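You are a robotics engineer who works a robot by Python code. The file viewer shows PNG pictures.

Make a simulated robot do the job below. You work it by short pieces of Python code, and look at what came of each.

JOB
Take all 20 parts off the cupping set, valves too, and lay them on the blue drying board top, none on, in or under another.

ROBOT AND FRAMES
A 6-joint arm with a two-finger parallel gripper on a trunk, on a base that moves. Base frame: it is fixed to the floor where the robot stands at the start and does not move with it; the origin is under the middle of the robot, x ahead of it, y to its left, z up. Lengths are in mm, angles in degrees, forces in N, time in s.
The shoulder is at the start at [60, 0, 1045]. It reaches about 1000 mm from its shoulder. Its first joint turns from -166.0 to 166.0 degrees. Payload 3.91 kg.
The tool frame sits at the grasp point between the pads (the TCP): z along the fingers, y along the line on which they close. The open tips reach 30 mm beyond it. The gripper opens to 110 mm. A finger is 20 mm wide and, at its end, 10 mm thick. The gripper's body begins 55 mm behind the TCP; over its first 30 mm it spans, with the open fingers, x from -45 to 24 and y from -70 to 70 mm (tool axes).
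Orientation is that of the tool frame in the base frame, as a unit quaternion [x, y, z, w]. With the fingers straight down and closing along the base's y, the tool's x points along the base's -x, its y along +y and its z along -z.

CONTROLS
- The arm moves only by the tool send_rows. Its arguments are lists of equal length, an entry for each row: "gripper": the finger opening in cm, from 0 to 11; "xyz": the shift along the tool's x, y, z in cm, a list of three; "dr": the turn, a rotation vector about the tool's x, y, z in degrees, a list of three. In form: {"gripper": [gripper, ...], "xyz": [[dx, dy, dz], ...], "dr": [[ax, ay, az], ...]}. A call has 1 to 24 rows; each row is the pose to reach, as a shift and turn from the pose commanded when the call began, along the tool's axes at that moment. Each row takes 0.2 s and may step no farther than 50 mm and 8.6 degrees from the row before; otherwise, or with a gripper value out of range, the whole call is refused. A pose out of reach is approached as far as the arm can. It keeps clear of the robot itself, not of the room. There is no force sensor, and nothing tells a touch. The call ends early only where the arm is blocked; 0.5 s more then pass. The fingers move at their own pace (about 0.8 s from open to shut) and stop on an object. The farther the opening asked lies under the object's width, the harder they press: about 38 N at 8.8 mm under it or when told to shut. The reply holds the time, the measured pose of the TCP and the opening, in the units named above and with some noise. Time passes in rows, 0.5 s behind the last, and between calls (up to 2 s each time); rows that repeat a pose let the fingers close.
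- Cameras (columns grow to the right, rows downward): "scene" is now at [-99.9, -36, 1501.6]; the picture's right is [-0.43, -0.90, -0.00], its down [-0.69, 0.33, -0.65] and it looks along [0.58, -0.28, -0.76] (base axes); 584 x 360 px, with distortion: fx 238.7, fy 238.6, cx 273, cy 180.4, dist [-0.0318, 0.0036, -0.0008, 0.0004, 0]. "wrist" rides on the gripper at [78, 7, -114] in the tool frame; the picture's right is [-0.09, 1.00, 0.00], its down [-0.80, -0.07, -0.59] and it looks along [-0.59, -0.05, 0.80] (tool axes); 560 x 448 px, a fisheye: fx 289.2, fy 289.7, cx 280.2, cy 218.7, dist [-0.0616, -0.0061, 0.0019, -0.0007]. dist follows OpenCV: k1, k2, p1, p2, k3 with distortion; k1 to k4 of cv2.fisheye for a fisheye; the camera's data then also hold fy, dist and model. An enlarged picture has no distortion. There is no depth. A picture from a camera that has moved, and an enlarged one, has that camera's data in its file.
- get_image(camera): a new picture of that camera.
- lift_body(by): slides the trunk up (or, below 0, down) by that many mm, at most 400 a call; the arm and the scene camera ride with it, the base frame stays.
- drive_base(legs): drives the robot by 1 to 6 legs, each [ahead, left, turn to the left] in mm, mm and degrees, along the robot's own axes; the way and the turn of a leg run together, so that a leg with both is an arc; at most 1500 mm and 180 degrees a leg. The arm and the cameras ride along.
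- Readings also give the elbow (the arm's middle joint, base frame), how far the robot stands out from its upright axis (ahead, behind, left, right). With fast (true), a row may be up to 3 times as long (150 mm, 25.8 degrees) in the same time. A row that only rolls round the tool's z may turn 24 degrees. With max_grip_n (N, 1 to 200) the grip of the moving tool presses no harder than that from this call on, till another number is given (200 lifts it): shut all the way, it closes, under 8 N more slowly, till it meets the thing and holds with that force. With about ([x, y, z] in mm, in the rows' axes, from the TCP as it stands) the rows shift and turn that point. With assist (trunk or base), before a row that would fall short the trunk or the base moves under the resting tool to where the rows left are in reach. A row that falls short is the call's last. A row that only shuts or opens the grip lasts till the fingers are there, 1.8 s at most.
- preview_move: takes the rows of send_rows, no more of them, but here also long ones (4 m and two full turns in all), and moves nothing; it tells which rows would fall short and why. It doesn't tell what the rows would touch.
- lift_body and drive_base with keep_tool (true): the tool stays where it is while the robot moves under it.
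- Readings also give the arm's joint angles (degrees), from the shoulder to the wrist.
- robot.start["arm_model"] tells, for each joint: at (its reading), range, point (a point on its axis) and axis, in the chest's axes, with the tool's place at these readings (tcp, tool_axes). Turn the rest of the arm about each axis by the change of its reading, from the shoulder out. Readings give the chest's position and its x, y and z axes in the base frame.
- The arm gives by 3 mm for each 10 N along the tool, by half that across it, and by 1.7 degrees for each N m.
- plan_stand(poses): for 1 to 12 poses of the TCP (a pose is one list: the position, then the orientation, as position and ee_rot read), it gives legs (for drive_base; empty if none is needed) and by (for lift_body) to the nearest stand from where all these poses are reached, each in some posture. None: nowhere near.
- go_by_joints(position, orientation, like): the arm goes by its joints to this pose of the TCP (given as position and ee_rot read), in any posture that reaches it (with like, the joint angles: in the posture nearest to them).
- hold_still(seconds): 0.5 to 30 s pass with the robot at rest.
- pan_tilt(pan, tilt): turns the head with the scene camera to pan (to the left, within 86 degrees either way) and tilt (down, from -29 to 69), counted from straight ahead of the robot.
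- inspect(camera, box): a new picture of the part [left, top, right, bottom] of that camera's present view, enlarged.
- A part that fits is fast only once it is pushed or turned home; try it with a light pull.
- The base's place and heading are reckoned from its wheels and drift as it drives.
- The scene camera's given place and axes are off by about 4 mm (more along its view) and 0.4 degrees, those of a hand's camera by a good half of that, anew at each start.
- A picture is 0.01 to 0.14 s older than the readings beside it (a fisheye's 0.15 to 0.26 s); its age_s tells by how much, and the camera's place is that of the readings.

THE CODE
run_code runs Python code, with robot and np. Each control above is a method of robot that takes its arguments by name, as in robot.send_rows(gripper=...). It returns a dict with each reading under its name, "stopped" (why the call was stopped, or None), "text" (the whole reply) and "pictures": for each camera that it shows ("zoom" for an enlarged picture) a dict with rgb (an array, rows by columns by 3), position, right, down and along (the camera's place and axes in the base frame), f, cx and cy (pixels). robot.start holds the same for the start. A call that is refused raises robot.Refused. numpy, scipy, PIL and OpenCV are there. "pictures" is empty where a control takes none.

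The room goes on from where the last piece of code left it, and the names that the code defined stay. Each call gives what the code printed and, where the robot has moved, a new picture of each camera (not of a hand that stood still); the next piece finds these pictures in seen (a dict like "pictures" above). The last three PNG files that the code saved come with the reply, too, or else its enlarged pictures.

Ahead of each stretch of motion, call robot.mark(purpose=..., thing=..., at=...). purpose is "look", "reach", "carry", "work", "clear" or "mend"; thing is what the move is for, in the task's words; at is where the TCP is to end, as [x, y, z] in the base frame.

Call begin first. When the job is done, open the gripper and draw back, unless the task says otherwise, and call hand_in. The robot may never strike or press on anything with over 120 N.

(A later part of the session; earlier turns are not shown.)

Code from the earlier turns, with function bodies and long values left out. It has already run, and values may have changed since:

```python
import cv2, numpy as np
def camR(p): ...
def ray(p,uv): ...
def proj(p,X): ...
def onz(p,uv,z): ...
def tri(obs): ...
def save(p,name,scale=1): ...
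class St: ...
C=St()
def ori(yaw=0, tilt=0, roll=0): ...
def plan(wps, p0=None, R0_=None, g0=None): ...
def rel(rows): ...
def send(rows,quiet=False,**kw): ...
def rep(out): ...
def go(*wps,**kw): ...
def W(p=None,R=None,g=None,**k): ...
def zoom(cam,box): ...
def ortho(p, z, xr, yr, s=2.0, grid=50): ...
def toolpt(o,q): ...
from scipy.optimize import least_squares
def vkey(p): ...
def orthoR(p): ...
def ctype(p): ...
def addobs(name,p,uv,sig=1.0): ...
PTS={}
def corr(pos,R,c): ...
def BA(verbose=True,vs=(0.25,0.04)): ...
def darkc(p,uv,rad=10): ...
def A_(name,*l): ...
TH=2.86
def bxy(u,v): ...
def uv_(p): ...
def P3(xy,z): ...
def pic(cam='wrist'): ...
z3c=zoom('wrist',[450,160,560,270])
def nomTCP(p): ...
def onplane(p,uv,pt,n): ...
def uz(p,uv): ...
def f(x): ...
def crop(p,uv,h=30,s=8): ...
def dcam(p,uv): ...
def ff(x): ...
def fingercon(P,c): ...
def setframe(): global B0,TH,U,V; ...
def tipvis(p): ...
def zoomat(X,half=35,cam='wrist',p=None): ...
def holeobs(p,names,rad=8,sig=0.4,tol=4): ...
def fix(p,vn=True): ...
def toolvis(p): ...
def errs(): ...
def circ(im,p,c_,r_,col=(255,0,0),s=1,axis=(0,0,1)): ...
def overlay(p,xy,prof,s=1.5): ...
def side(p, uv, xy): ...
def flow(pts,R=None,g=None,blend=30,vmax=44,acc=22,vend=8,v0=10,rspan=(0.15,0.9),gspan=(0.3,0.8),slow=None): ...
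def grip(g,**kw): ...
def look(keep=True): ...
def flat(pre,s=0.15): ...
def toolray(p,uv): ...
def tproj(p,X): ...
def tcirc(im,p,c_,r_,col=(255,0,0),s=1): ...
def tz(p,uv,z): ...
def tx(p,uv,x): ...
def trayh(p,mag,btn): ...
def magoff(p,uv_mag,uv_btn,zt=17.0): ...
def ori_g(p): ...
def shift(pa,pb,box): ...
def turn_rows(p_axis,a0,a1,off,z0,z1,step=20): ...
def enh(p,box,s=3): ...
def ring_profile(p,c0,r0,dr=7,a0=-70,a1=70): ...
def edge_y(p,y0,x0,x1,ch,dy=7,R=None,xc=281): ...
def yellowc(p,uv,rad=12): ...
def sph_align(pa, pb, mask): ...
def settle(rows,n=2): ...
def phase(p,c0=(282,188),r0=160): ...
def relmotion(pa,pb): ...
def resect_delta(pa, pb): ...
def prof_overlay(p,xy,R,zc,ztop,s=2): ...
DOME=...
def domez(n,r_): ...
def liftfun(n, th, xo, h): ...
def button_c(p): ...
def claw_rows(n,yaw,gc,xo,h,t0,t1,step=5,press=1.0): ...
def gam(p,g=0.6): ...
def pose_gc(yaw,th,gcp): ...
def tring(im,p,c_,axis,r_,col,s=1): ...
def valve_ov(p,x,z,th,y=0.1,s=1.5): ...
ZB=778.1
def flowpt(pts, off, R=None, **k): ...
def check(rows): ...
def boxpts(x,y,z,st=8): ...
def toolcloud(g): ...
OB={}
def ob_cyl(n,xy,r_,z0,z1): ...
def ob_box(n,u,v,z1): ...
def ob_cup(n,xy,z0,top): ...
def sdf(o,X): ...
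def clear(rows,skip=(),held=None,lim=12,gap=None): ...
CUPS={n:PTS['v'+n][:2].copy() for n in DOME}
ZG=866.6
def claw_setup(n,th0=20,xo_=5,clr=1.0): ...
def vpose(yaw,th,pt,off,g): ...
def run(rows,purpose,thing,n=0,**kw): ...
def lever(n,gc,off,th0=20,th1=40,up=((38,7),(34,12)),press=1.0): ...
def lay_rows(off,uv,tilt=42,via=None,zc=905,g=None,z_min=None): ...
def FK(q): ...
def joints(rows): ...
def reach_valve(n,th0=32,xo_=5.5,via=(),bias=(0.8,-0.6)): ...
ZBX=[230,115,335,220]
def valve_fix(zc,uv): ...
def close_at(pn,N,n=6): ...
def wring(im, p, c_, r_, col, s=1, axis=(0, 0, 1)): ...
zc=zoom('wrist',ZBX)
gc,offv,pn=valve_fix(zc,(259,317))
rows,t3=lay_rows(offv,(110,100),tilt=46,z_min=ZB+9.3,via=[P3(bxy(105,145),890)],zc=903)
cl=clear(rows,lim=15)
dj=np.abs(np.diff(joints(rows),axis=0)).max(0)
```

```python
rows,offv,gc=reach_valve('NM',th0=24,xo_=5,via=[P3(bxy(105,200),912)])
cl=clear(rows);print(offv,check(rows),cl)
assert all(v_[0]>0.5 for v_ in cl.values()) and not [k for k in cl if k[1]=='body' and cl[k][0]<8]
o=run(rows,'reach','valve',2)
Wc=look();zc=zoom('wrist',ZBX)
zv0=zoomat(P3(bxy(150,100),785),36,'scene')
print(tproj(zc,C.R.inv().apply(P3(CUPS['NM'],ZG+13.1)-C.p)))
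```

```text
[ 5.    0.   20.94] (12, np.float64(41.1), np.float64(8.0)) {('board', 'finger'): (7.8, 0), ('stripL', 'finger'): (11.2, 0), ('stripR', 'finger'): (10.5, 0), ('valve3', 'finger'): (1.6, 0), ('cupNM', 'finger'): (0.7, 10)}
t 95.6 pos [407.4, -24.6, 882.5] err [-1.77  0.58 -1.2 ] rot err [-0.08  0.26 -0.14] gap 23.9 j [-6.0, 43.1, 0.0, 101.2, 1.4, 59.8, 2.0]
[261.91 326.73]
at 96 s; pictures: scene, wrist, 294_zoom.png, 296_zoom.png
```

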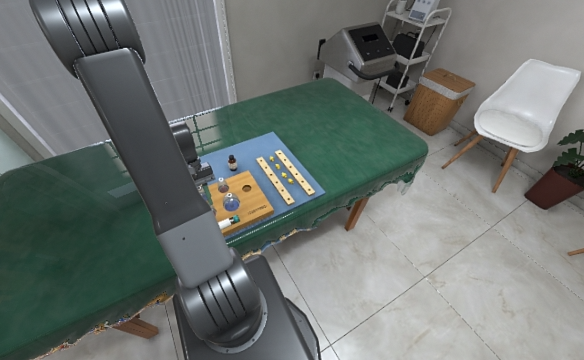

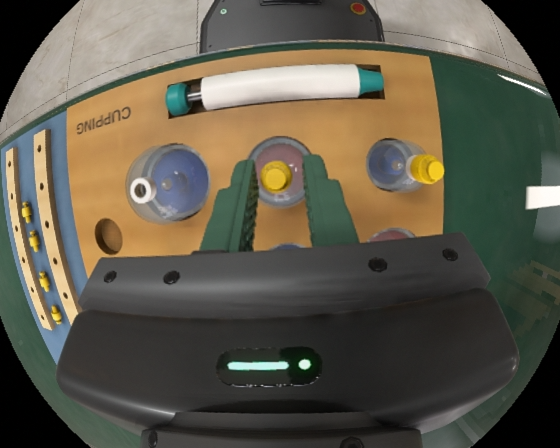

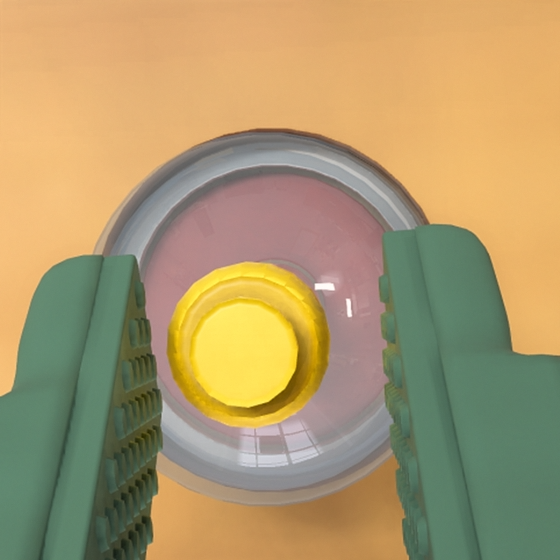

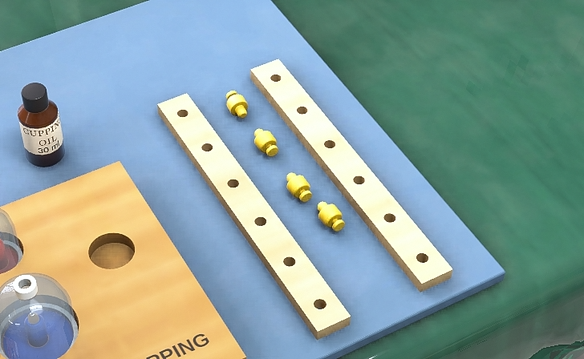

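```python
def valve_fix2(zc,uv,off):
    o_,d=toolray(zc,uv);o_=C.p+C.R.apply(o_);d=C.R.apply(d);X=o_+d*((ZG+12.9+0.5)-o_[2])/d[2]
    c_=X-[0,0,12.9];print('valve in tool',C.R.inv().apply(c_-C.p));pn=P3(c_-C.R.apply(off),C.p[2])
    return c_,C.R.inv().apply(c_-pn)*[1,0,1],pn
gc,offv,pn=valve_fix2(zc,(244,352),offv);print(offv,pn-C.p)
o=close_at(pn,10)
rows=lever('NM',gc,offv,24,42,up=((41,6),(39,9)),press=0.5)
o=run(rows,'work','valve',2)
Wd=look();zd=zoom('wrist',ZBX);zds=zoomat(gc-[0,0,20],18,'scene')
```

```text
valve in tool [ 3.94 -1.17 19.92]
[ 5.2  -0.   20.48] [ 1.44 -1.1   0.  ]
t 97.0 pos [408.9, -26.3, 883.0] err [-1.71 -0.03 -0.7 ] rot err [-0.08  0.12 -0.14] gap 15.1 j [-5.8, 43.2, 0.0, 101.0, 1.3, 59.9, 2.0]
t 98.7 pos [414.4, -25.0, 887.8] err [-0.06  1.06 -0.94] rot err [-0.13  0.15 -0.  ] gap 15.1 j [-5.6, 49.6, 0.0, 92.0, 1.6, 77.4, 1.8]
at 99 s; pictures: scene, wrist, 302_zoom.png, 304_zoom.png
```

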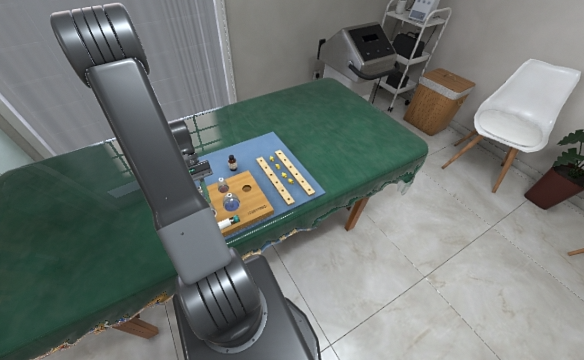

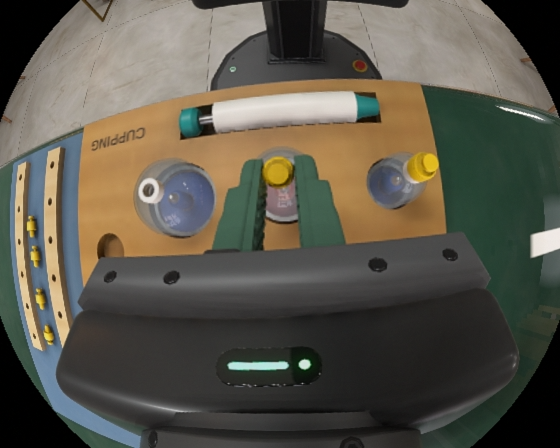

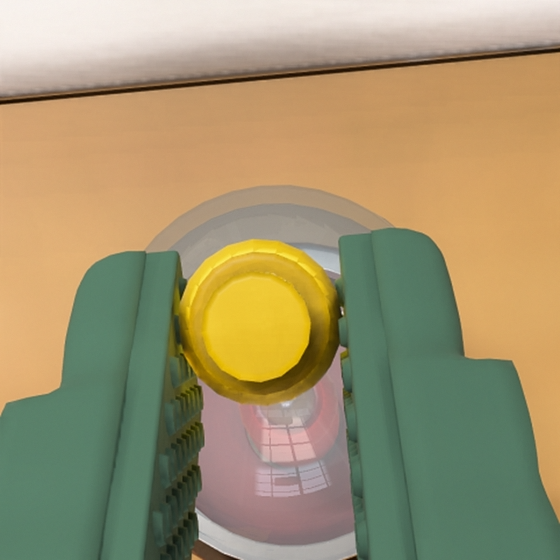

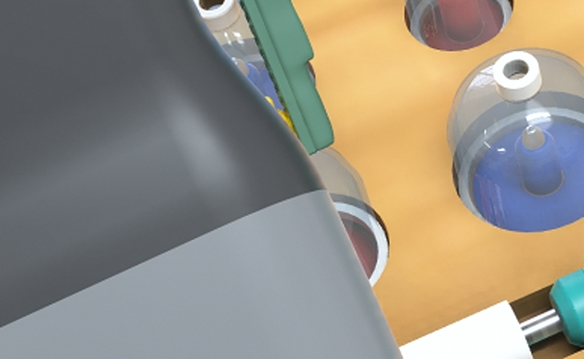

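```python
rows=[vpose(TH,-th,gc+[0,0,dz],offv,0) for th,dz in ((36,5),(30,3.5),(25,4),(25,7),(25,10))]
o=run(rows,'mend','valve',2)
Wd=look();zd=zoom('wrist',ZBX);zds=zoomat(gc-[0,0,20],18,'scene')
```

```text
t 100.2 pos [411.6, -25.0, 891.1] err [ 0.7   1.26 -2.36] rot err [-0.17  0.43 -0.11] gap 15.1 j [-5.9, 42.7, 0.0, 99.7, 1.3, 62.8, 2.0]
at 100 s; pictures: scene, wrist, 308_zoom.png, 310_zoom.png
```

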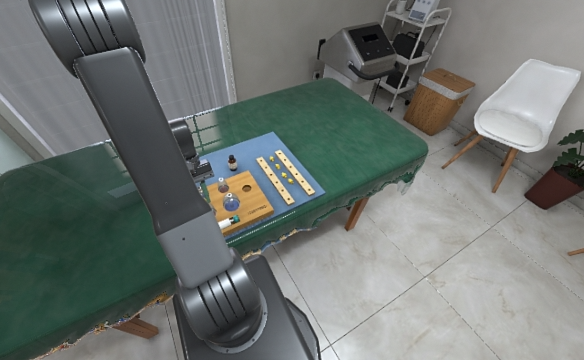

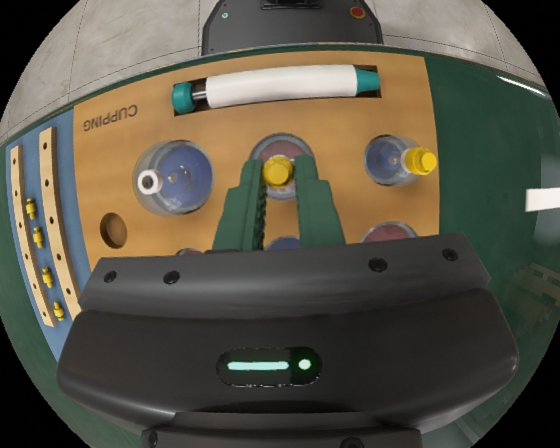

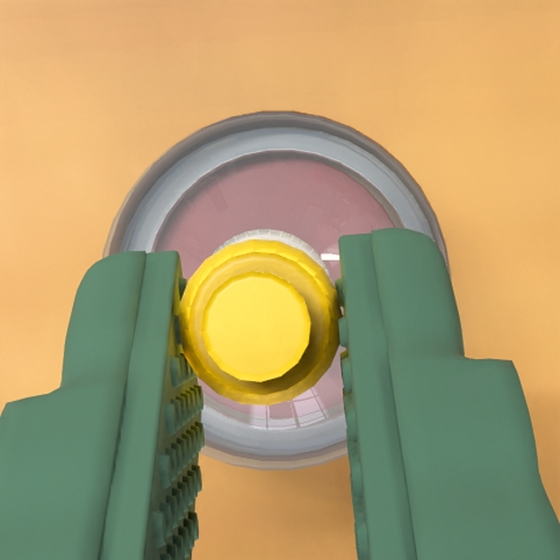

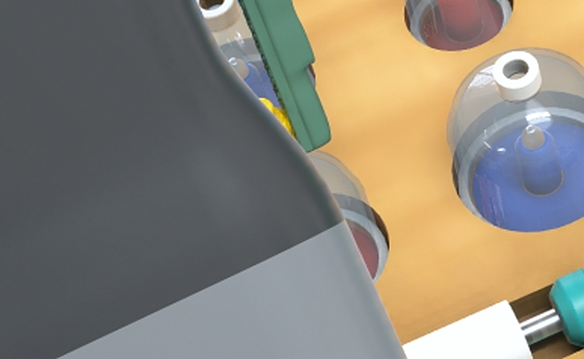

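```python
ob_cup('cupNM',CUPS['NM'],0,861.5)
def guard(rows,lim=15,fmin=0.5,**k):
    cl=clear(rows,lim=lim,**k);J=joints(rows);dj=np.abs(np.diff(J,axis=0)).max(0) if len(J)>1 else 0;ck=check(rows);print(ck,cl,dj,J[-1].round())
    assert all(v_[0]>fmin for v_ in cl.values()) and not [k for k in cl if k[1]=='body' and cl[k][0]<8]
rows,t4=lay_rows(offv,(72,100),tilt=46,z_min=ZB+9.3,via=[P3(bxy(85,260),905),P3(bxy(72,135),880)],zc=903)
guard(rows)
o=run(rows,'carry','valve')
robot.mark(purpose='clear',thing='valve',at=[float(k) for k in C.p])
o=send([(C.p.copy(),C.R,1.9)])
We=look();ze=zoom('wrist',[230,115,335,220])
ob_cyl('valve4',bxy(70,100),8,778,793)
```

```text
(12, np.float64(38.8), np.float64(7.9)) {('cupNM', 'finger'): (8.2, 0), ('board', 'finger'): (0.8, 11), ('valve3', 'finger'): (10.6, 11), ('stripR', 'finger'): (14.3, 11)} [ 9.87  7.95  3.89 17.8   8.77 24.62] [  64.   57.   96.   84.   42. -141.]
t 103.0 pos [372.0, -350.0, 808.2] err [-0.28 -0.5   1.27] rot err [ 0.06 -0.05  0.3 ] gap 15.1 j [64.3, 56.7, 0.0, 96.3, 84.2, 42.1, -141.4]
t 103.6 pos [371.6, -349.7, 808.2] err [-0.68 -0.2   1.27] rot err [ 0.   -0.31  0.15] gap 18.9 j [64.4, 56.8, 0.0, 96.5, 84.4, 42.2, -141.7]
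at 104 s; pictures: scene, wrist, 315_zoom.png
```

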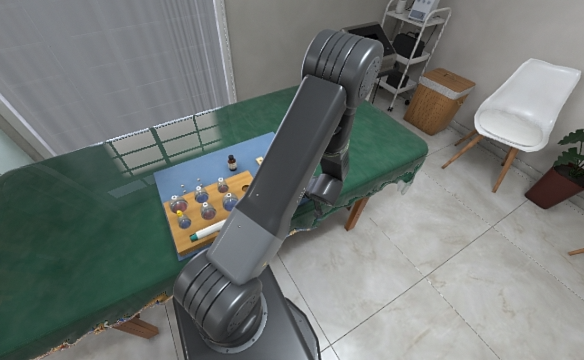

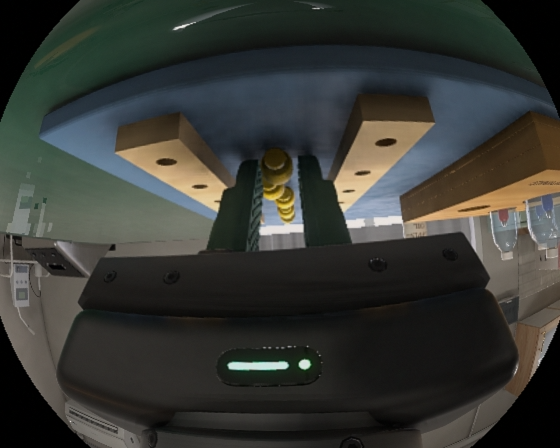

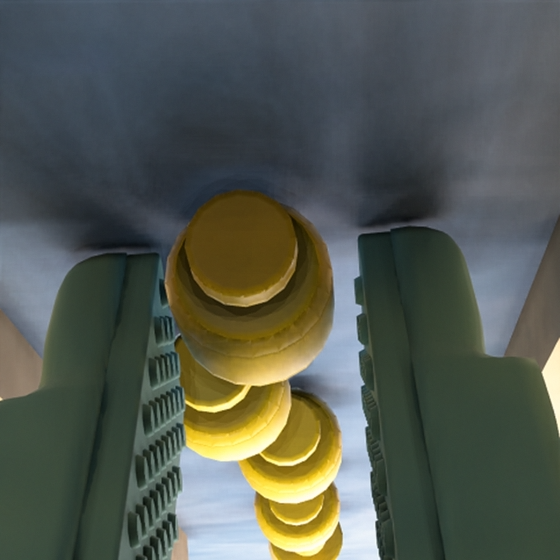

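```python
rows,offv,gc=reach_valve('NL',th0=24,xo_=5,via=[P3(bxy(85,200),912)],bias=(1.8,-1.4))
guard(rows,fmin=0.0)
o=run(rows,'reach','valve',2)
Wc=look();zc=zoom('wrist',ZBX)
zv0=zoomat(P3(bxy(150,100),785),36,'scene')
```

```text
(14, np.float64(42.0), np.float64(6.8)) {('board', 'finger'): (7.1, 0), ('stripL', 'finger'): (10.6, 0), ('stripR', 'finger'): (10.1, 0), ('valve3', 'finger'): (14.5, 0), ('valve4', 'finger'): (1.6, 0), ('cupNL', 'finger'): (0.2, 12)} [ 9.46  7.03  4.22 17.2   7.89 24.06] [-16.  43. 100.   6.  60.   9.]
t 106.9 pos [405.5, 55.4, 879.9] err [ 0.18  0.25 -3.27] rot err [ 0.03  0.01 -0.16] gap 24.0 j [-16.6, 43.3, 0.0, 100.3, 6.2, 60.0, 9.3]
at 107 s; pictures: scene, wrist, 319_zoom.png, 321_zoom.png
```

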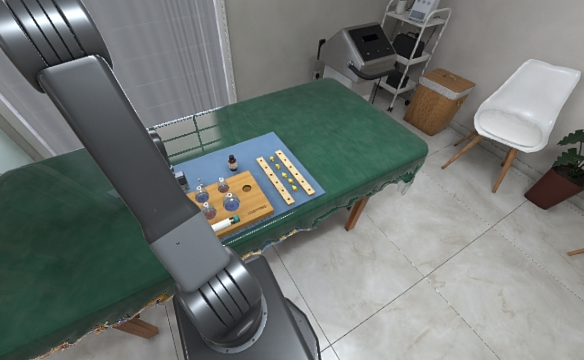

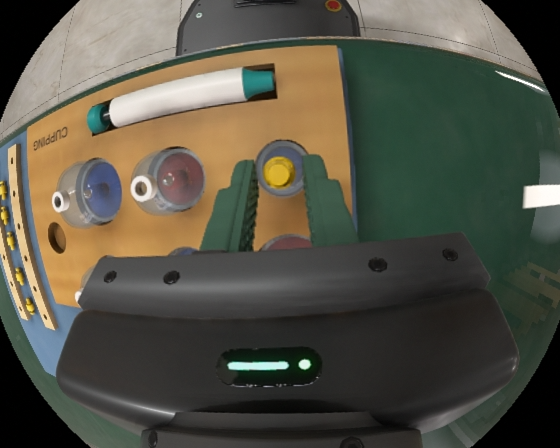

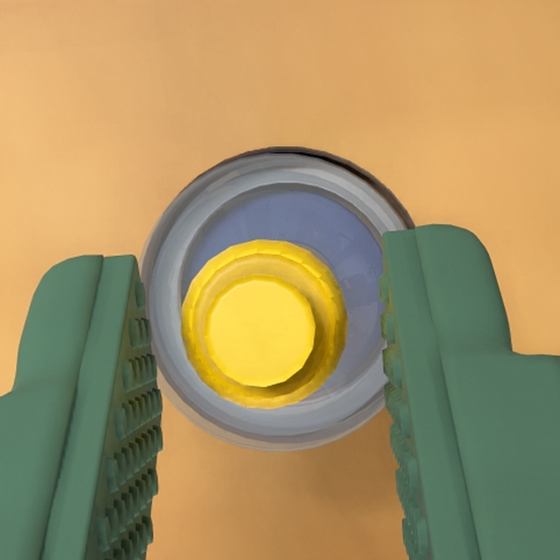

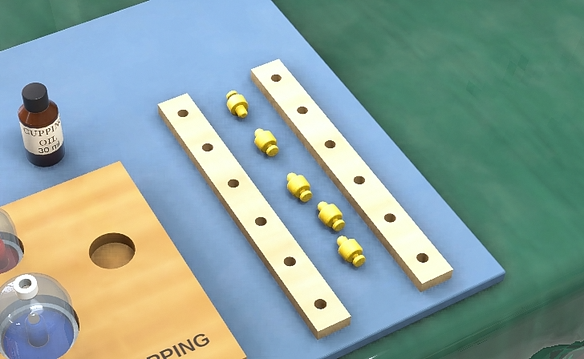

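```python
gc,offv,pn=valve_fix(zc,(261,332))
pn=pn+[0,0,1.0];gc=gc+[0,0,1.0]
o=close_at(pn,10)
rows=lever('NL',gc-[0,0,1.0],offv,24,40,up=((33,4),(26,5),(25,8),(25,11)),press=-0.5)
print([(r_[0]+r_[1].apply(offv)-gc)[2].round(1) for r_ in rows])
o=run(rows,'work','valve',2)
Wd=look();zd=zoom('wrist',ZBX);zds=zoomat(gc-[0,0,20],18,'scene')
```

```text
valve in tool [ 5.59  0.55 20.41]
t 108.5 pos [405.9, 55.4, 881.9] err [ 0.6  -0.3  -2.27] rot err [-0.06  0.26 -0.03] gap 14.9 j [-16.6, 43.2, 0.0, 100.0, 6.3, 60.5, 9.3]
[np.float64(0.3), np.float64(1.8), np.float64(3.1), np.float64(3.0), np.float64(4.0), np.float64(7.0), np.float64(10.0)]
t 110.4 pos [405.6, 55.9, 892.5] err [ 0.02  0.18 -1.43] rot err [-0.15  0.31  0.  ] gap 14.9 j [-16.6, 42.3, 0.0, 99.4, 6.4, 63.1, 9.5]
at 110 s; pictures: scene, wrist, 327_zoom.png, 329_zoom.png
```

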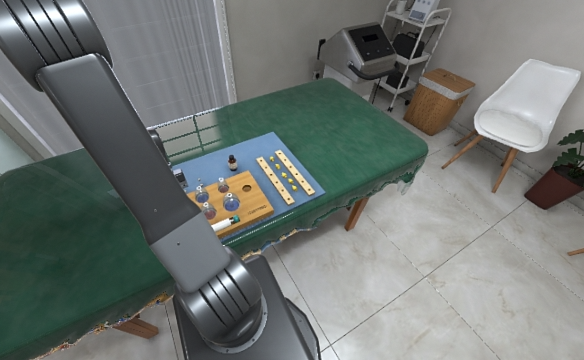

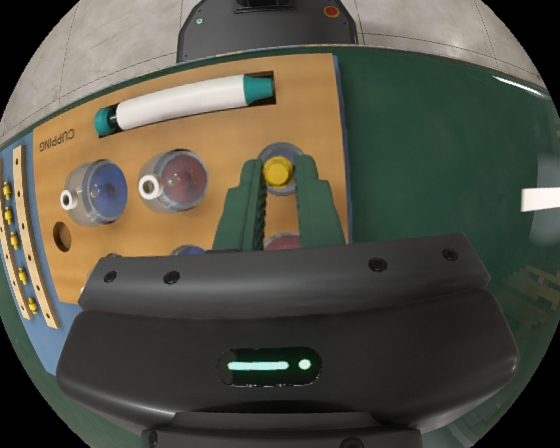

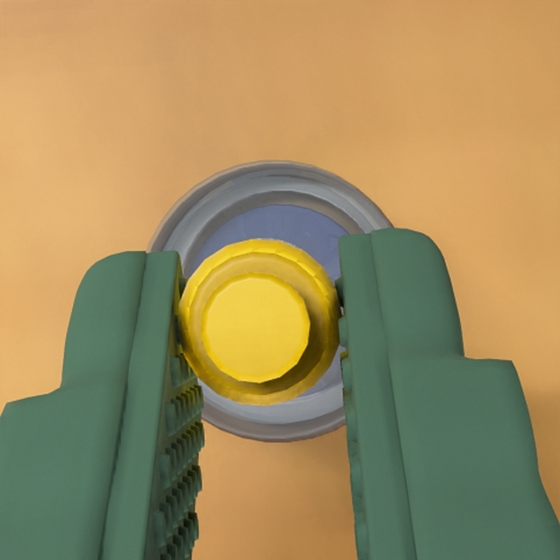

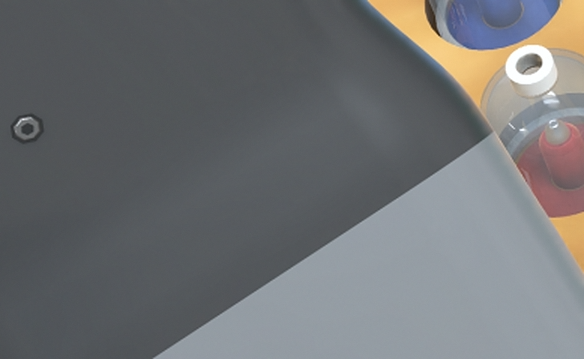

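```python
ob_cup('cupNL',CUPS['NL'],0,861.5)
rows,t5=lay_rows(offv,(37,100),tilt=46,z_min=ZB+9.3,via=[P3(bxy(55,260),905),P3(bxy(38,135),880)],zc=903)
guard(rows)
o=run(rows,'carry','valve')
robot.mark(purpose='clear',thing='valve',at=[float(k) for k in C.p])
o=send([(C.p.copy(),C.R,1.9)])
We=look();ze=zoom('wrist',[230,115,335,220]);zcups=zoom('scene',[160,175,250,235])
ob_cyl('valve5',bxy(35,100),8,778,793)
```

```text
(14, np.float64(39.9), np.float64(6.7)) {('cupNL', 'finger'): (7.9, 0), ('board', 'finger'): (0.8, 13), ('valve4', 'finger'): (7.3, 13), ('stripR', 'finger'): (14.3, 13)} [10.93  8.13  5.29 16.9   8.27 25.2 ] [  69.   57.   98.   82.   44. -144.]
t 113.5 pos [336.2, -352.3, 807.9] err [-1.45 -0.94  0.97] rot err [-0.17 -0.06 -0.04] gap 14.9 j [69.0, 56.4, 0.0, 98.3, 82.4, 43.6, -144.5]
t 114.4 pos [336.0, -352.1, 807.8] err [-1.65 -0.74  0.87] rot err [-0.06 -0.16  0.  ] gap 19.1 j [69.1, 56.5, 0.0, 98.3, 82.4, 43.7, -144.5]
at 114 s; pictures: scene, wrist, 334_zoom.png, 335_zoom.png
```

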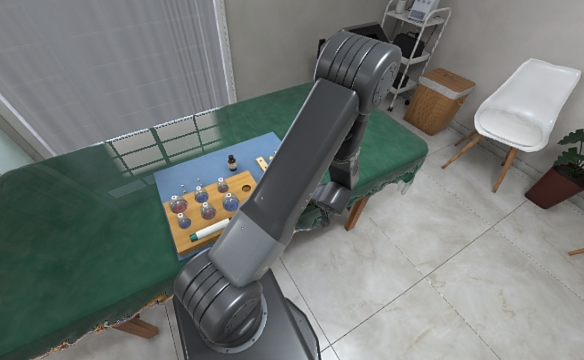

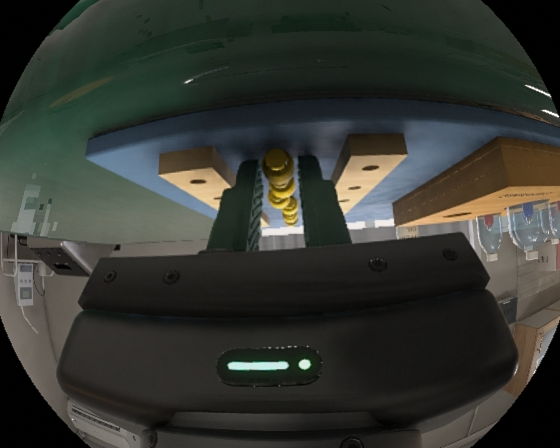

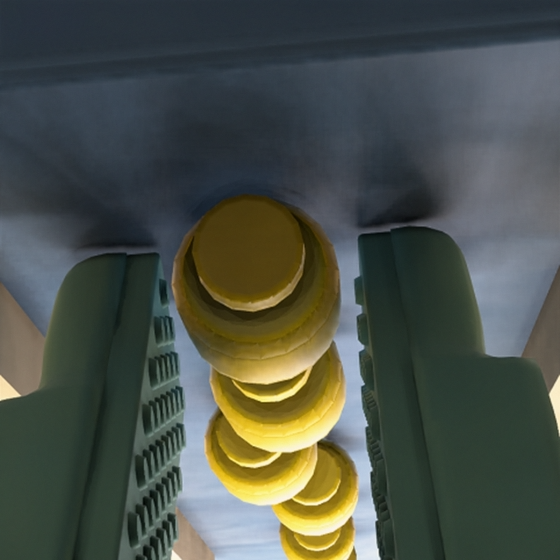

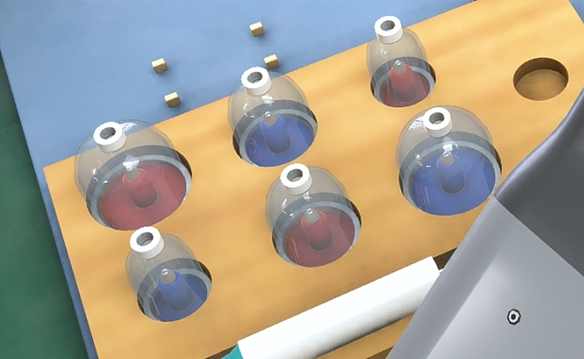

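```python
def cv_(pts): return [((x/1.6+40)/2-.25,(y/1.6+300)/2-.25) for x,y in pts]
pin=cv_([(153,275),(175,222),(215,200),(262,194),(165,296)]);pout=cv_([(428,180),(410,120),(398,275),(330,340),(230,383),(120,392)])
ptop=cv_([(568,180),(540,112),(460,91),(540,285),(420,395),(260,470),(130,478),(48,390),(110,265),(250,145)])
q=fix(z3c)
def f(x):
    c_=x[:2];return np.r_[np.linalg.norm(onz(q,pin,x[2])[:,:2]-c_,axis=1)-x[3],np.linalg.norm(onz(q,pout,x[2])[:,:2]-c_,axis=1)-x[4],np.linalg.norm(onz(q,ptop,807.4)[:,:2]-c_,axis=1)-x[5]]
s=least_squares(f,[473,-21,797,7,20,25]);print(s.x,np.abs(s.fun).max())
m=PTS['mFL'];print('FL magnet', [side(z3c,k,m) for k in [(398,247),(432,214),(402,240),(429,224),(310,214)]])
qq=fix(zcups)
NK={'FL':(108,134),'FM':(255,78),'FR':(387,25),'NL':(145,238),'NM':(295,175),'NR':(437,118)}
for n in NK: print(n,onz(qq,NK[n],861.5)[:2]-CUPS[n],CUPS[n],PTS['m'+n])
```

```text
[473.71 -20.84 796.71   8.6   20.19  24.9 ] 1.2786572148141122
FL magnet [array([  6.3, 819.8]), array([  5.3, 817.8]), array([  4.1, 818.8]), array([  2.6, 819.5]), array([  7.9, 793.9])]
FL [-0.59  1.62] [468.52  60.59] [469.32  62.69 825.74]
FM [-1.61 -0.31] [473.47 -21.56] [473.28 -21.05 825.81]
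FR [0.03 0.67] [ 477.64 -103.46] [ 478.02 -103.47  825.78]
NL [-0.27  1.45] [390.69  55.86] [390.36  55.91 825.78]
NM [0.27 0.46] [395.31 -25.28] [395.04 -25.37 825.77]
NR [-0.84  0.32] [ 399.86 -107.67] [ 399.37 -107.46  825.78]
at 114 s; pictures: none, as the robot has not moved
```

```python
RV=ori(TH);TIP=np.array([0,0,30.]);ZN=855.8;ZF=796.0
def cupcloud(n):
    R_=DOME[n][0]+1;a=np.linspace(0,2*np.pi,24,endpoint=False)
    return np.vstack([np.c_[r_*np.cos(a),r_*np.sin(a),0*a+30+ZN-z] for r_,z in ((R_,ZF),(R_,812),(R_,830),(R_*.7,846))])
def reach_cup(n,via=(),z0=850,zc=884,bias=(0.7,-0.8)):
    cur=C.p+C.R.apply(TIP);t=P3(CUPS[n]+bias,ZN)
    return flowpt([P3(cur,z0)]+list(via)+[P3(t,zc),t],TIP,R=RV,g=2.4,blend=[20]+[30]*len(via)+[14],vmax=46,vend=4,rspan=(0.06,0.85),gspan=(0.05,1))
rows=reach_cup('NR',via=[P3(bxy(50,170),884)],z0=835)
guard(rows,fmin=0)
o=run(rows,'reach','cup',2)
NB=[230,110,335,215]
Wc=look();zc=zoom('wrist',NB)
```

```text
(9, np.float64(45.7), np.float64(7.8)) {('board', 'finger'): (7.3, 0), ('stripL', 'finger'): (9.0, 0), ('stripR', 'finger'): (8.0, 0), ('valve4', 'finger'): (13.3, 0), ('valve5', 'finger'): (4.1, 0), ('cupNR', 'finger'): (3.1, 8)} [12.09  8.57  4.53 18.07  7.44 27.27] [  7.  35. 113.   0.  31. -10.]
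t 116.7 pos [398.4, -107.8, 885.7] err [-2.16  0.67 -0.1 ] rot err [0.23 0.01 0.24] gap 24.0 j [7.1, 35.2, 0.0, 113.7, 0.3, 31.2, -10.6]
at 117 s; pictures: scene, wrist, 339_zoom.png
```

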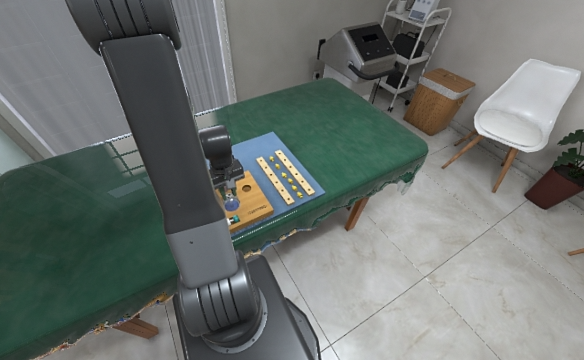

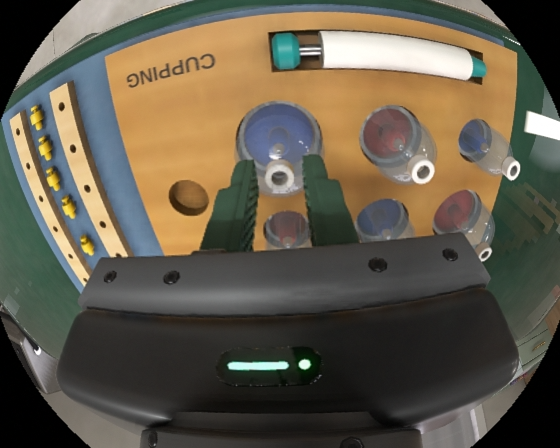

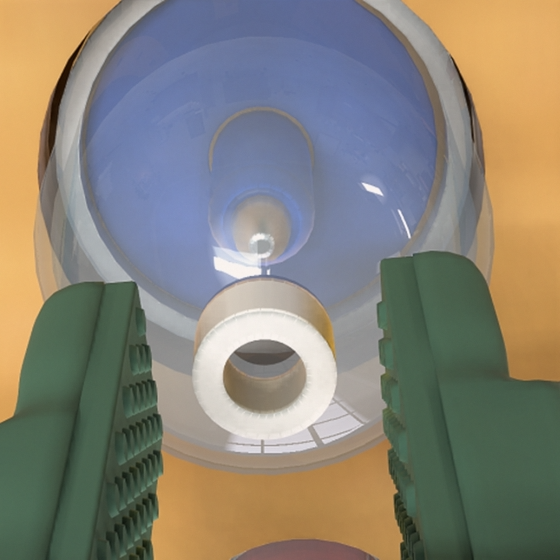

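```python
print(tz(zc,(265,373),24.0))
def carry_cup(n,uv,rim=866):
    cur=C.p+C.R.apply(TIP);zl=ZN+rim-ZF;t=P3(bxy(*uv),ZN-(ZF-ZB)-0.8)
    return flowpt([P3(cur,zl),P3(t,zl),t],TIP,R=RV,blend=[min(22,rim-830),22],vmax=44,vend=3.5,v0=7,slow=[(0,12,10)]),t
o=grip(0,max_grip_n=15)
rows,t=carry_cup('NR',(360,180),rim=870)
guard(rows,skip=('cupNR','tray','board'),held=cupcloud('NR'),gap=15)
o=run(rows,'carry','cup',2)
Wd=look();zd=zoom('wrist',[220,85,345,210]);zds=zoomat(t-[0,0,30],22,'scene')
```

```text
[ 1.05  0.02 24.  ]
t 118.0 pos [398.2, -107.5, 885.7] err [-2.36  0.97 -0.1 ] rot err [ 0.12 -0.23  0.24] gap 14.1 j [7.0, 35.1, 0.0, 113.9, 0.2, 30.8, -10.4]
(13, np.float64(42.9), np.float64(0.0)) {('cupFR', 'held'): (9.7, 4)} [1.99 5.29 9.8  0.02 6.51 1.98] [ 17.  63.  55.   0.  62. -20.]
t 121.0 pos [664.8, -254.5, 868.5] err [-1.86 -0.98  1.4 ] rot err [ 0.01 -0.34  0.24] gap 14.1 j [17.1, 62.2, 0.0, 56.3, 0.1, 61.1, -20.4]
at 121 s; pictures: scene, wrist, 344_zoom.png, 346_zoom.png
```

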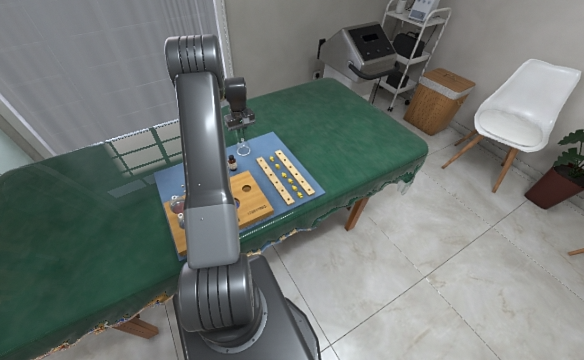

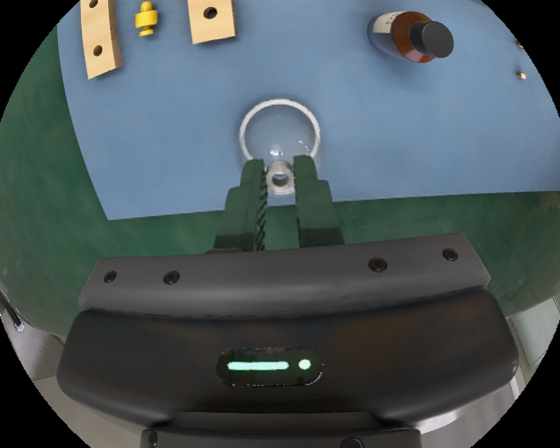

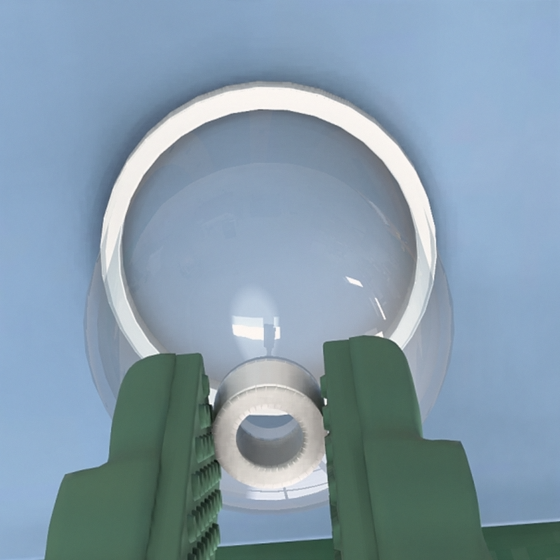

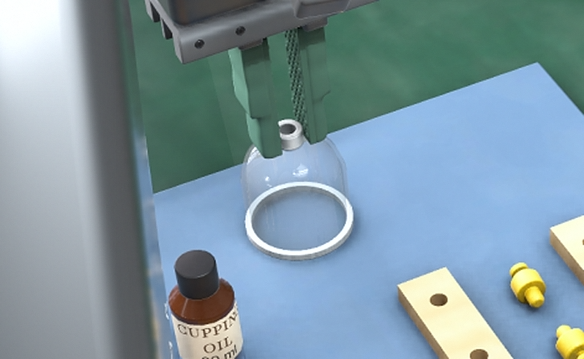

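```python
def moved_cup(n,uv):
    del OB['cup'+n];ob_cup('set'+n,bxy(*uv),ZB-ZF,861.5);ob_cyl('mag'+n,PTS['m'+n],7,796,826.5)
def release(g,thing):
    robot.mark(purpose='clear',thing=thing,at=[round(float(k),1) for k in C.p]);return send([(C.p.copy(),C.R,g)],quiet=True)
release(2.4,'cup');moved_cup('NR',(360,180))
rows=reach_cup('FR',z0=884,bias=(0.7,-0.8))
guard(rows,fmin=0)
o=run(rows,'reach','cup',2)
Wc=look();zc=zoom('wrist',NB);zmag=zoomat(PTS['mNR']-[0,0,12],16,'scene')
```

```text
(9, np.float64(41.1), np.float64(0.0)) {('setNR', 'finger'): (4.3, 0), ('cupFR', 'finger'): (3.5, 8)} [2.55 4.46 9.14 0.01 4.68 2.54] [  5.  41. 101.   0.  38.  -9.]
t 124.1 pos [478.1, -104.8, 884.5] err [-0.24 -0.54 -1.3 ] rot err [0.11 0.12 0.12] gap 24.4 j [5.3, 40.6, 0.0, 101.1, 0.2, 38.3, -8.7]
at 124 s; pictures: scene, wrist, 351_zoom.png, 353_zoom.png
```

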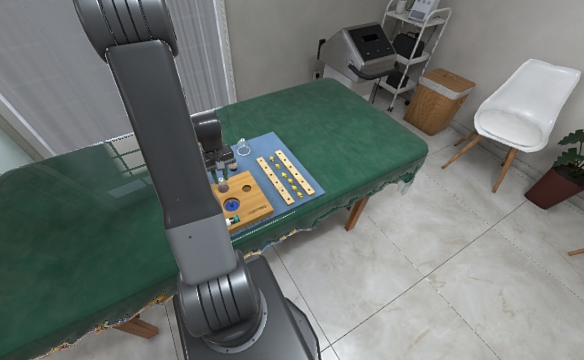

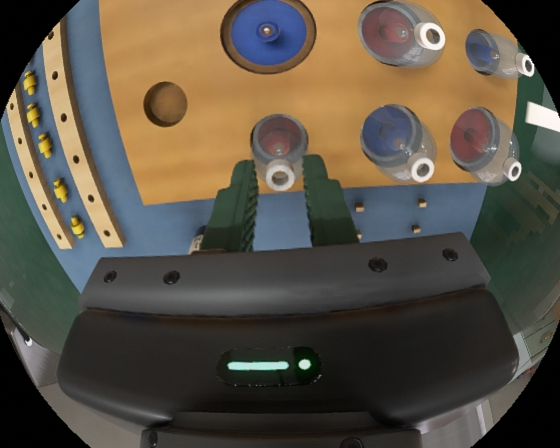

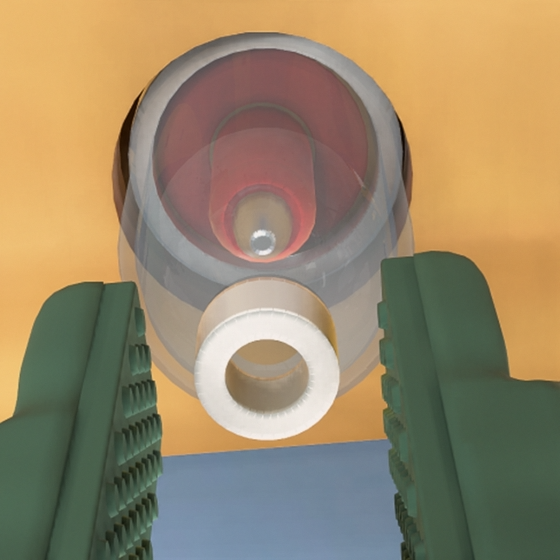

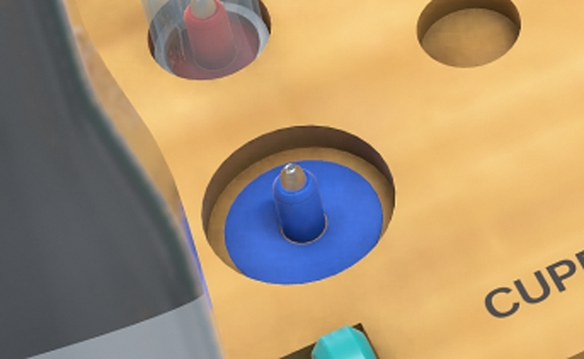

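```python
def do_carry(n,uv,rim):
    o=grip(0,max_grip_n=15);assert 13<o['finger_gap']<16
    rows,t=carry_cup(n,uv,rim=rim)
    guard(rows,skip=('cup'+n,'tray','board'),held=cupcloud(n),gap=15)
    o=run(rows,'carry','cup');assert abs(o['position'][2]-C.p[2])<3.5
    release(2.4,'cup');moved_cup(n,uv)
do_carry('FR',(360,248),864)
rows=reach_cup('FM',z0=880,zc=880,bias=(0.7,-1.0))
guard(rows,fmin=0)
o=run(rows,'reach','cup')
Wc=look();zc=zoom('wrist',NB);zds=zoomat(P3(bxy(360,220),800),25,'scene')
```

```text
t 125.4 pos [479.3, -103.8, 885.9] err [0.96 0.46 0.1 ] rot err [ 0.   -0.11  0.12] gap 14.1 j [5.3, 40.6, 0.0, 101.2, -0.1, 38.1, -8.4]
(11, np.float64(40.4), np.float64(0.0)) {('bottle', 'held'): (13.0, 5)} [1.36 4.77 8.54 0.01 4.89 1.35] [ 11.  60.  62.   0.  58. -14.]
t 127.9 pos [662.9, -183.3, 866.7] err [-0.1   2.32 -0.4 ] rot err [0.11 0.23 0.12] gap 14.1 j [11.0, 59.8, 0.0, 61.9, 0.1, 58.5, -14.2]
(9, np.float64(41.2), np.float64(0.0)) {('setFR', 'finger'): (4.3, 0), ('cupFM', 'finger'): (3.2, 8)} [3.55 3.9  8.13 0.01 4.23 3.54] [ -6.  39. 104.   0.  37.   3.]
t 130.9 pos [472.0, -20.2, 885.4] err [-2.17  2.36 -0.4 ] rot err [-0.01  0.23  0.12] gap 24.1 j [-6.2, 39.4, 0.0, 104.1, 0.0, 36.6, 3.0]
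at 131 s; pictures: scene, wrist, 360_zoom.png, 362_zoom.png
```

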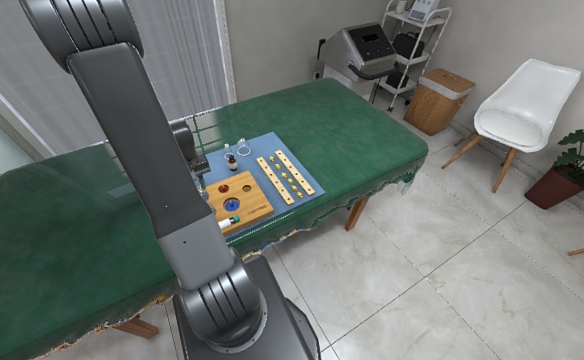

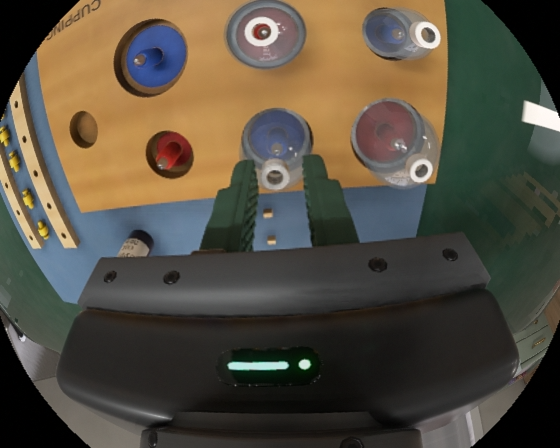

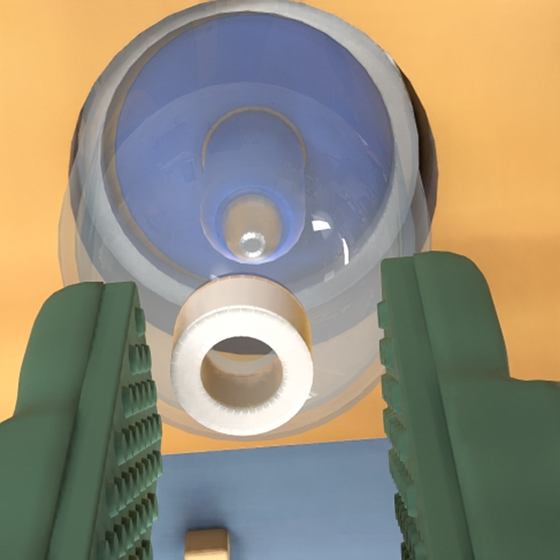

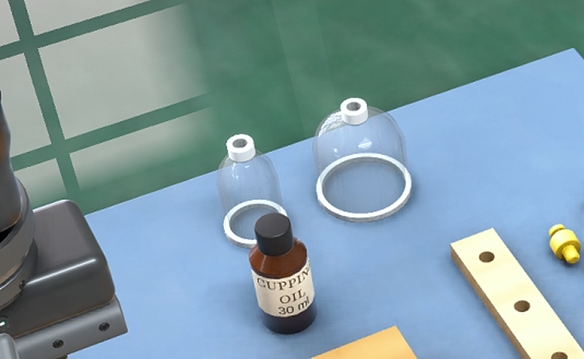

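```python
def centre_close(zc,uv,z=24.0):
    q=tz(zc,uv,z);print('in tool',q)
    if abs(q[1])>1.0: send([(C.p+C.R.apply([0,q[1],0]),C.R,0.0)],quiet=True,max_grip_n=15)
centre_close(zc,(242,370))
do_carry('FM',(360,315),842)
rows=reach_cup('NM',z0=880,zc=880,bias=(1.5,-2.2))
guard(rows,fmin=0)
o=run(rows,'reach','cup')
Wc=look();zc=zoom('wrist',NB)
```

```text
in tool [ 1.63 -2.35 24.  ]
t 132.2 pos [473.9, -22.9, 885.6] err [-0.4   2.01 -0.2 ] rot err [-0.11 -0.    0.12] gap 13.7 j [-5.8, 39.3, 0.0, 104.0, -0.2, 36.7, 2.8]
(10, np.float64(40.8), np.float64(0.0)) {} [2.64 4.65 8.01 0.01 4.64 2.63] [ 5. 58. 66.  0. 56. -8.]
t 134.5 pos [659.7, -117.9, 867.2] err [0.3  0.82 0.1 ] rot err [-0.11 -0.    0.12] gap 13.7 j [4.9, 57.5, 0.0, 66.7, -0.2, 55.7, -7.9]
(9, np.float64(44.4), np.float64(0.0)) {('setFM', 'finger'): (4.3, 0), ('cupNM', 'finger'): (2.1, 8)} [2.49 4.5  9.03 0.01 4.73 2.48] [ -6.  34. 117.   0.  29.   3.]
t 137.5 pos [397.8, -26.5, 885.0] err [ 0.99  0.98 -0.8 ] rot err [-0.11 -0.    0.12] gap 23.7 j [-6.7, 34.1, 0.0, 116.7, -0.3, 29.2, 3.8]
at 138 s; pictures: scene, wrist, 370_zoom.png
```

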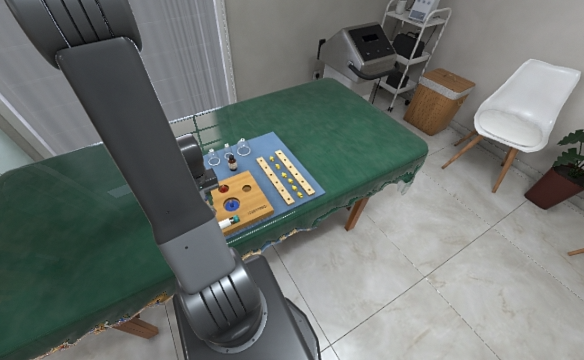

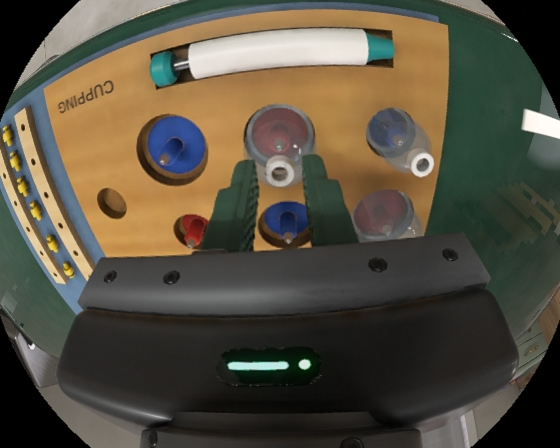

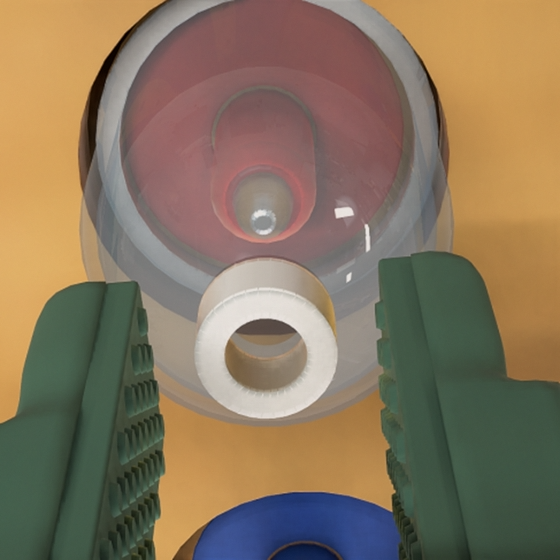

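```python
do_carry('NM',(360,382),843)
rows=reach_cup('FL',z0=880,zc=880,bias=(0.3,-1.2))
guard(rows,fmin=0)
o=run(rows,'reach','cup')
Wc=look();zc=zoom('wrist',NB)
```

```text
t 138.9 pos [398.0, -26.2, 885.2] err [ 1.19  1.28 -0.6 ] rot err [-0.01  0.34  0.12] gap 14.1 j [-6.6, 34.2, 0.0, 116.5, 0.0, 29.6, 3.5]
(11, np.float64(42.1), np.float64(0.0)) {} [1.19 4.88 8.36 0.02 5.6  1.18] [-1. 57. 69.  0. 54. -2.]
t 141.4 pos [657.1, -51.1, 867.4] err [1.31 0.71 0.3 ] rot err [0.11 0.   0.01] gap 14.2 j [-1.4, 56.4, 0.0, 69.4, 0.1, 54.1, -1.7]
(8, np.float64(42.4), np.float64(0.0)) {('setNM', 'finger'): (4.3, 0), ('cupFL', 'finger'): (3.0, 7)} [3.73 4.   7.66 0.01 4.   3.72] [-17.  39. 104.   0.  37.  14.]
t 144.4 pos [468.2, 59.4, 883.8] err [-0.62  0.01 -2.  ] rot err [0.   0.   0.01] gap 24.1 j [-17.4, 39.2, 0.0, 104.4, 0.0, 36.3, 14.2]
at 144 s; pictures: scene, wrist, 377_zoom.png
```

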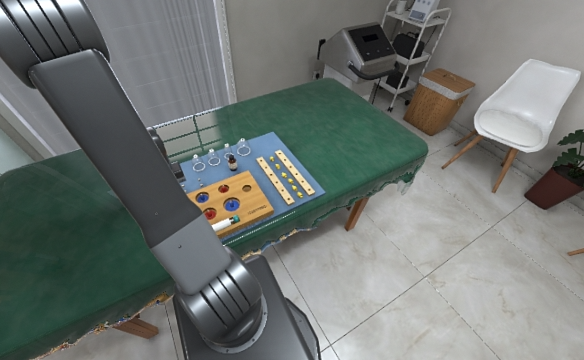

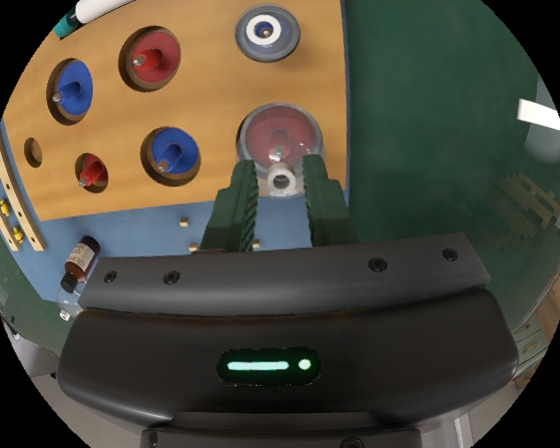

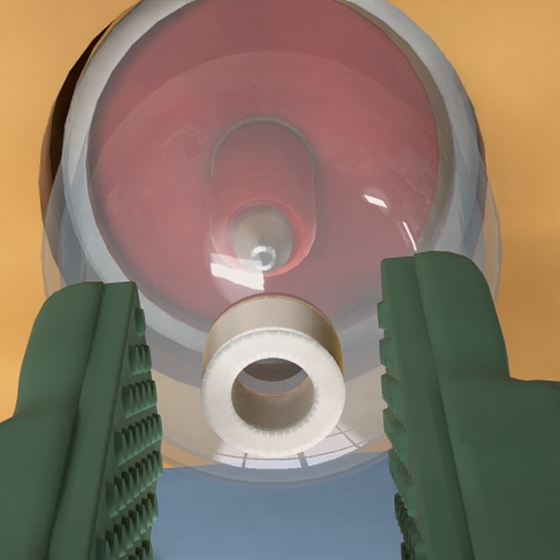

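```python
do_carry('FL',(360,453),842)
rows=reach_cup('NL',z0=880,zc=880,bias=(0.7,-0.5))
guard(rows,fmin=0)
o=run(rows,'reach','cup')
Wc=look();zc=zoom('wrist',NB)
```

```text
t 145.6 pos [468.7, 59.3, 883.6] err [-0.12 -0.09 -2.2 ] rot err [-0.12  0.34  0.01] gap 14.2 j [-17.3, 39.4, 0.0, 104.1, 0.1, 36.7, 14.1]
(9, np.float64(43.2), np.float64(0.0)) {} [2.5  4.87 8.15 0.01 4.89 2.49] [-8. 56. 70.  0. 54.  5.]
t 147.7 pos [652.2, 18.9, 866.1] err [ 0.23 -0.18 -1.  ] rot err [-0.01  0.23  0.01] gap 14.3 j [-8.2, 56.0, 0.0, 70.4, 0.0, 53.6, 5.1]
(9, np.float64(42.7), 0) {('setFL', 'finger'): (4.3, 0), ('cupNL', 'finger'): (3.7, 8)} [2.74 4.23 8.42 0.01 4.4  2.73] [-21.  34. 117.   0.  29.  17.]
t 150.7 pos [392.8, 56.1, 884.4] err [ 1.41  0.74 -1.4 ] rot err [-0.01  0.23  0.01] gap 24.0 j [-20.6, 34.2, 0.0, 116.9, -0.2, 29.1, 17.6]
at 151 s; pictures: scene, wrist, 384_zoom.png
```

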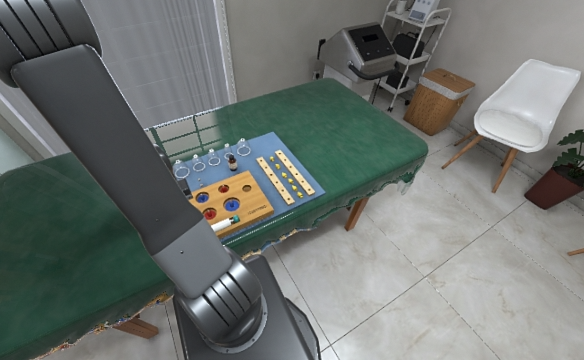

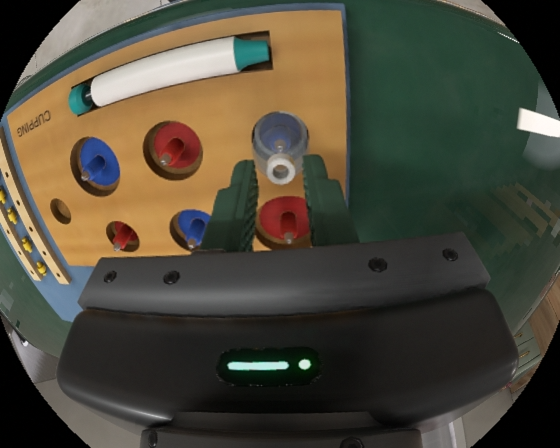

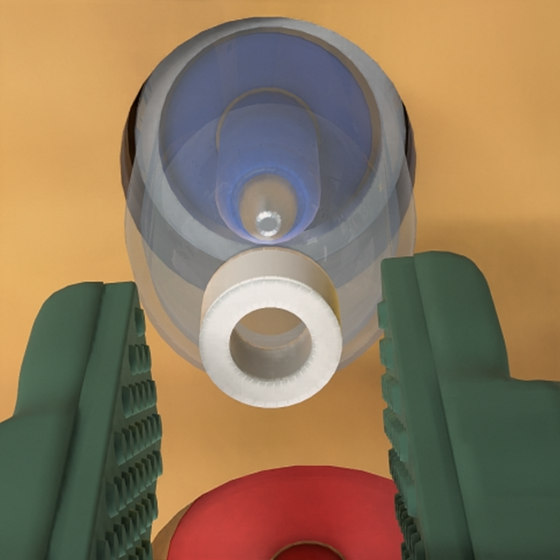

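```python
zm1=zoom('wrist',[140,115,210,185]);zm2=zoom('wrist',[65,130,135,200])
do_carry('NL',(360,520),843)
Wd=look();zd=zoom('wrist',[0,0,330,260]);zms=zoom('scene',[195,172,245,212])
save(np.hstack([zm1['rgb'],zm2['rgb']]),'a.png');save(zd,'b.png');save(zms,'c.png',1.5)
```

```text
t 151.8 pos [392.3, 56.4, 884.9] err [ 0.91  1.04 -0.9 ] rot err [0.11 0.23 0.01] gap 14.3 j [-20.6, 34.1, 0.0, 116.8, 0.2, 29.2, 17.2]
(11, np.float64(41.9), 0) {} [1.4  4.86 8.29 0.01 5.61 1.39] [-15.  56.  70.   0.  54.  11.]
t 154.5 pos [649.2, 88.3, 867.2] err [0.83 2.31 0.1 ] rot err [0.11 0.12 0.01] gap 14.3 j [-14.8, 56.1, 0.0, 70.0, 0.1, 53.8, 11.5]
at 155 s; pictures: scene, wrist, a.png, b.png, c.png
```

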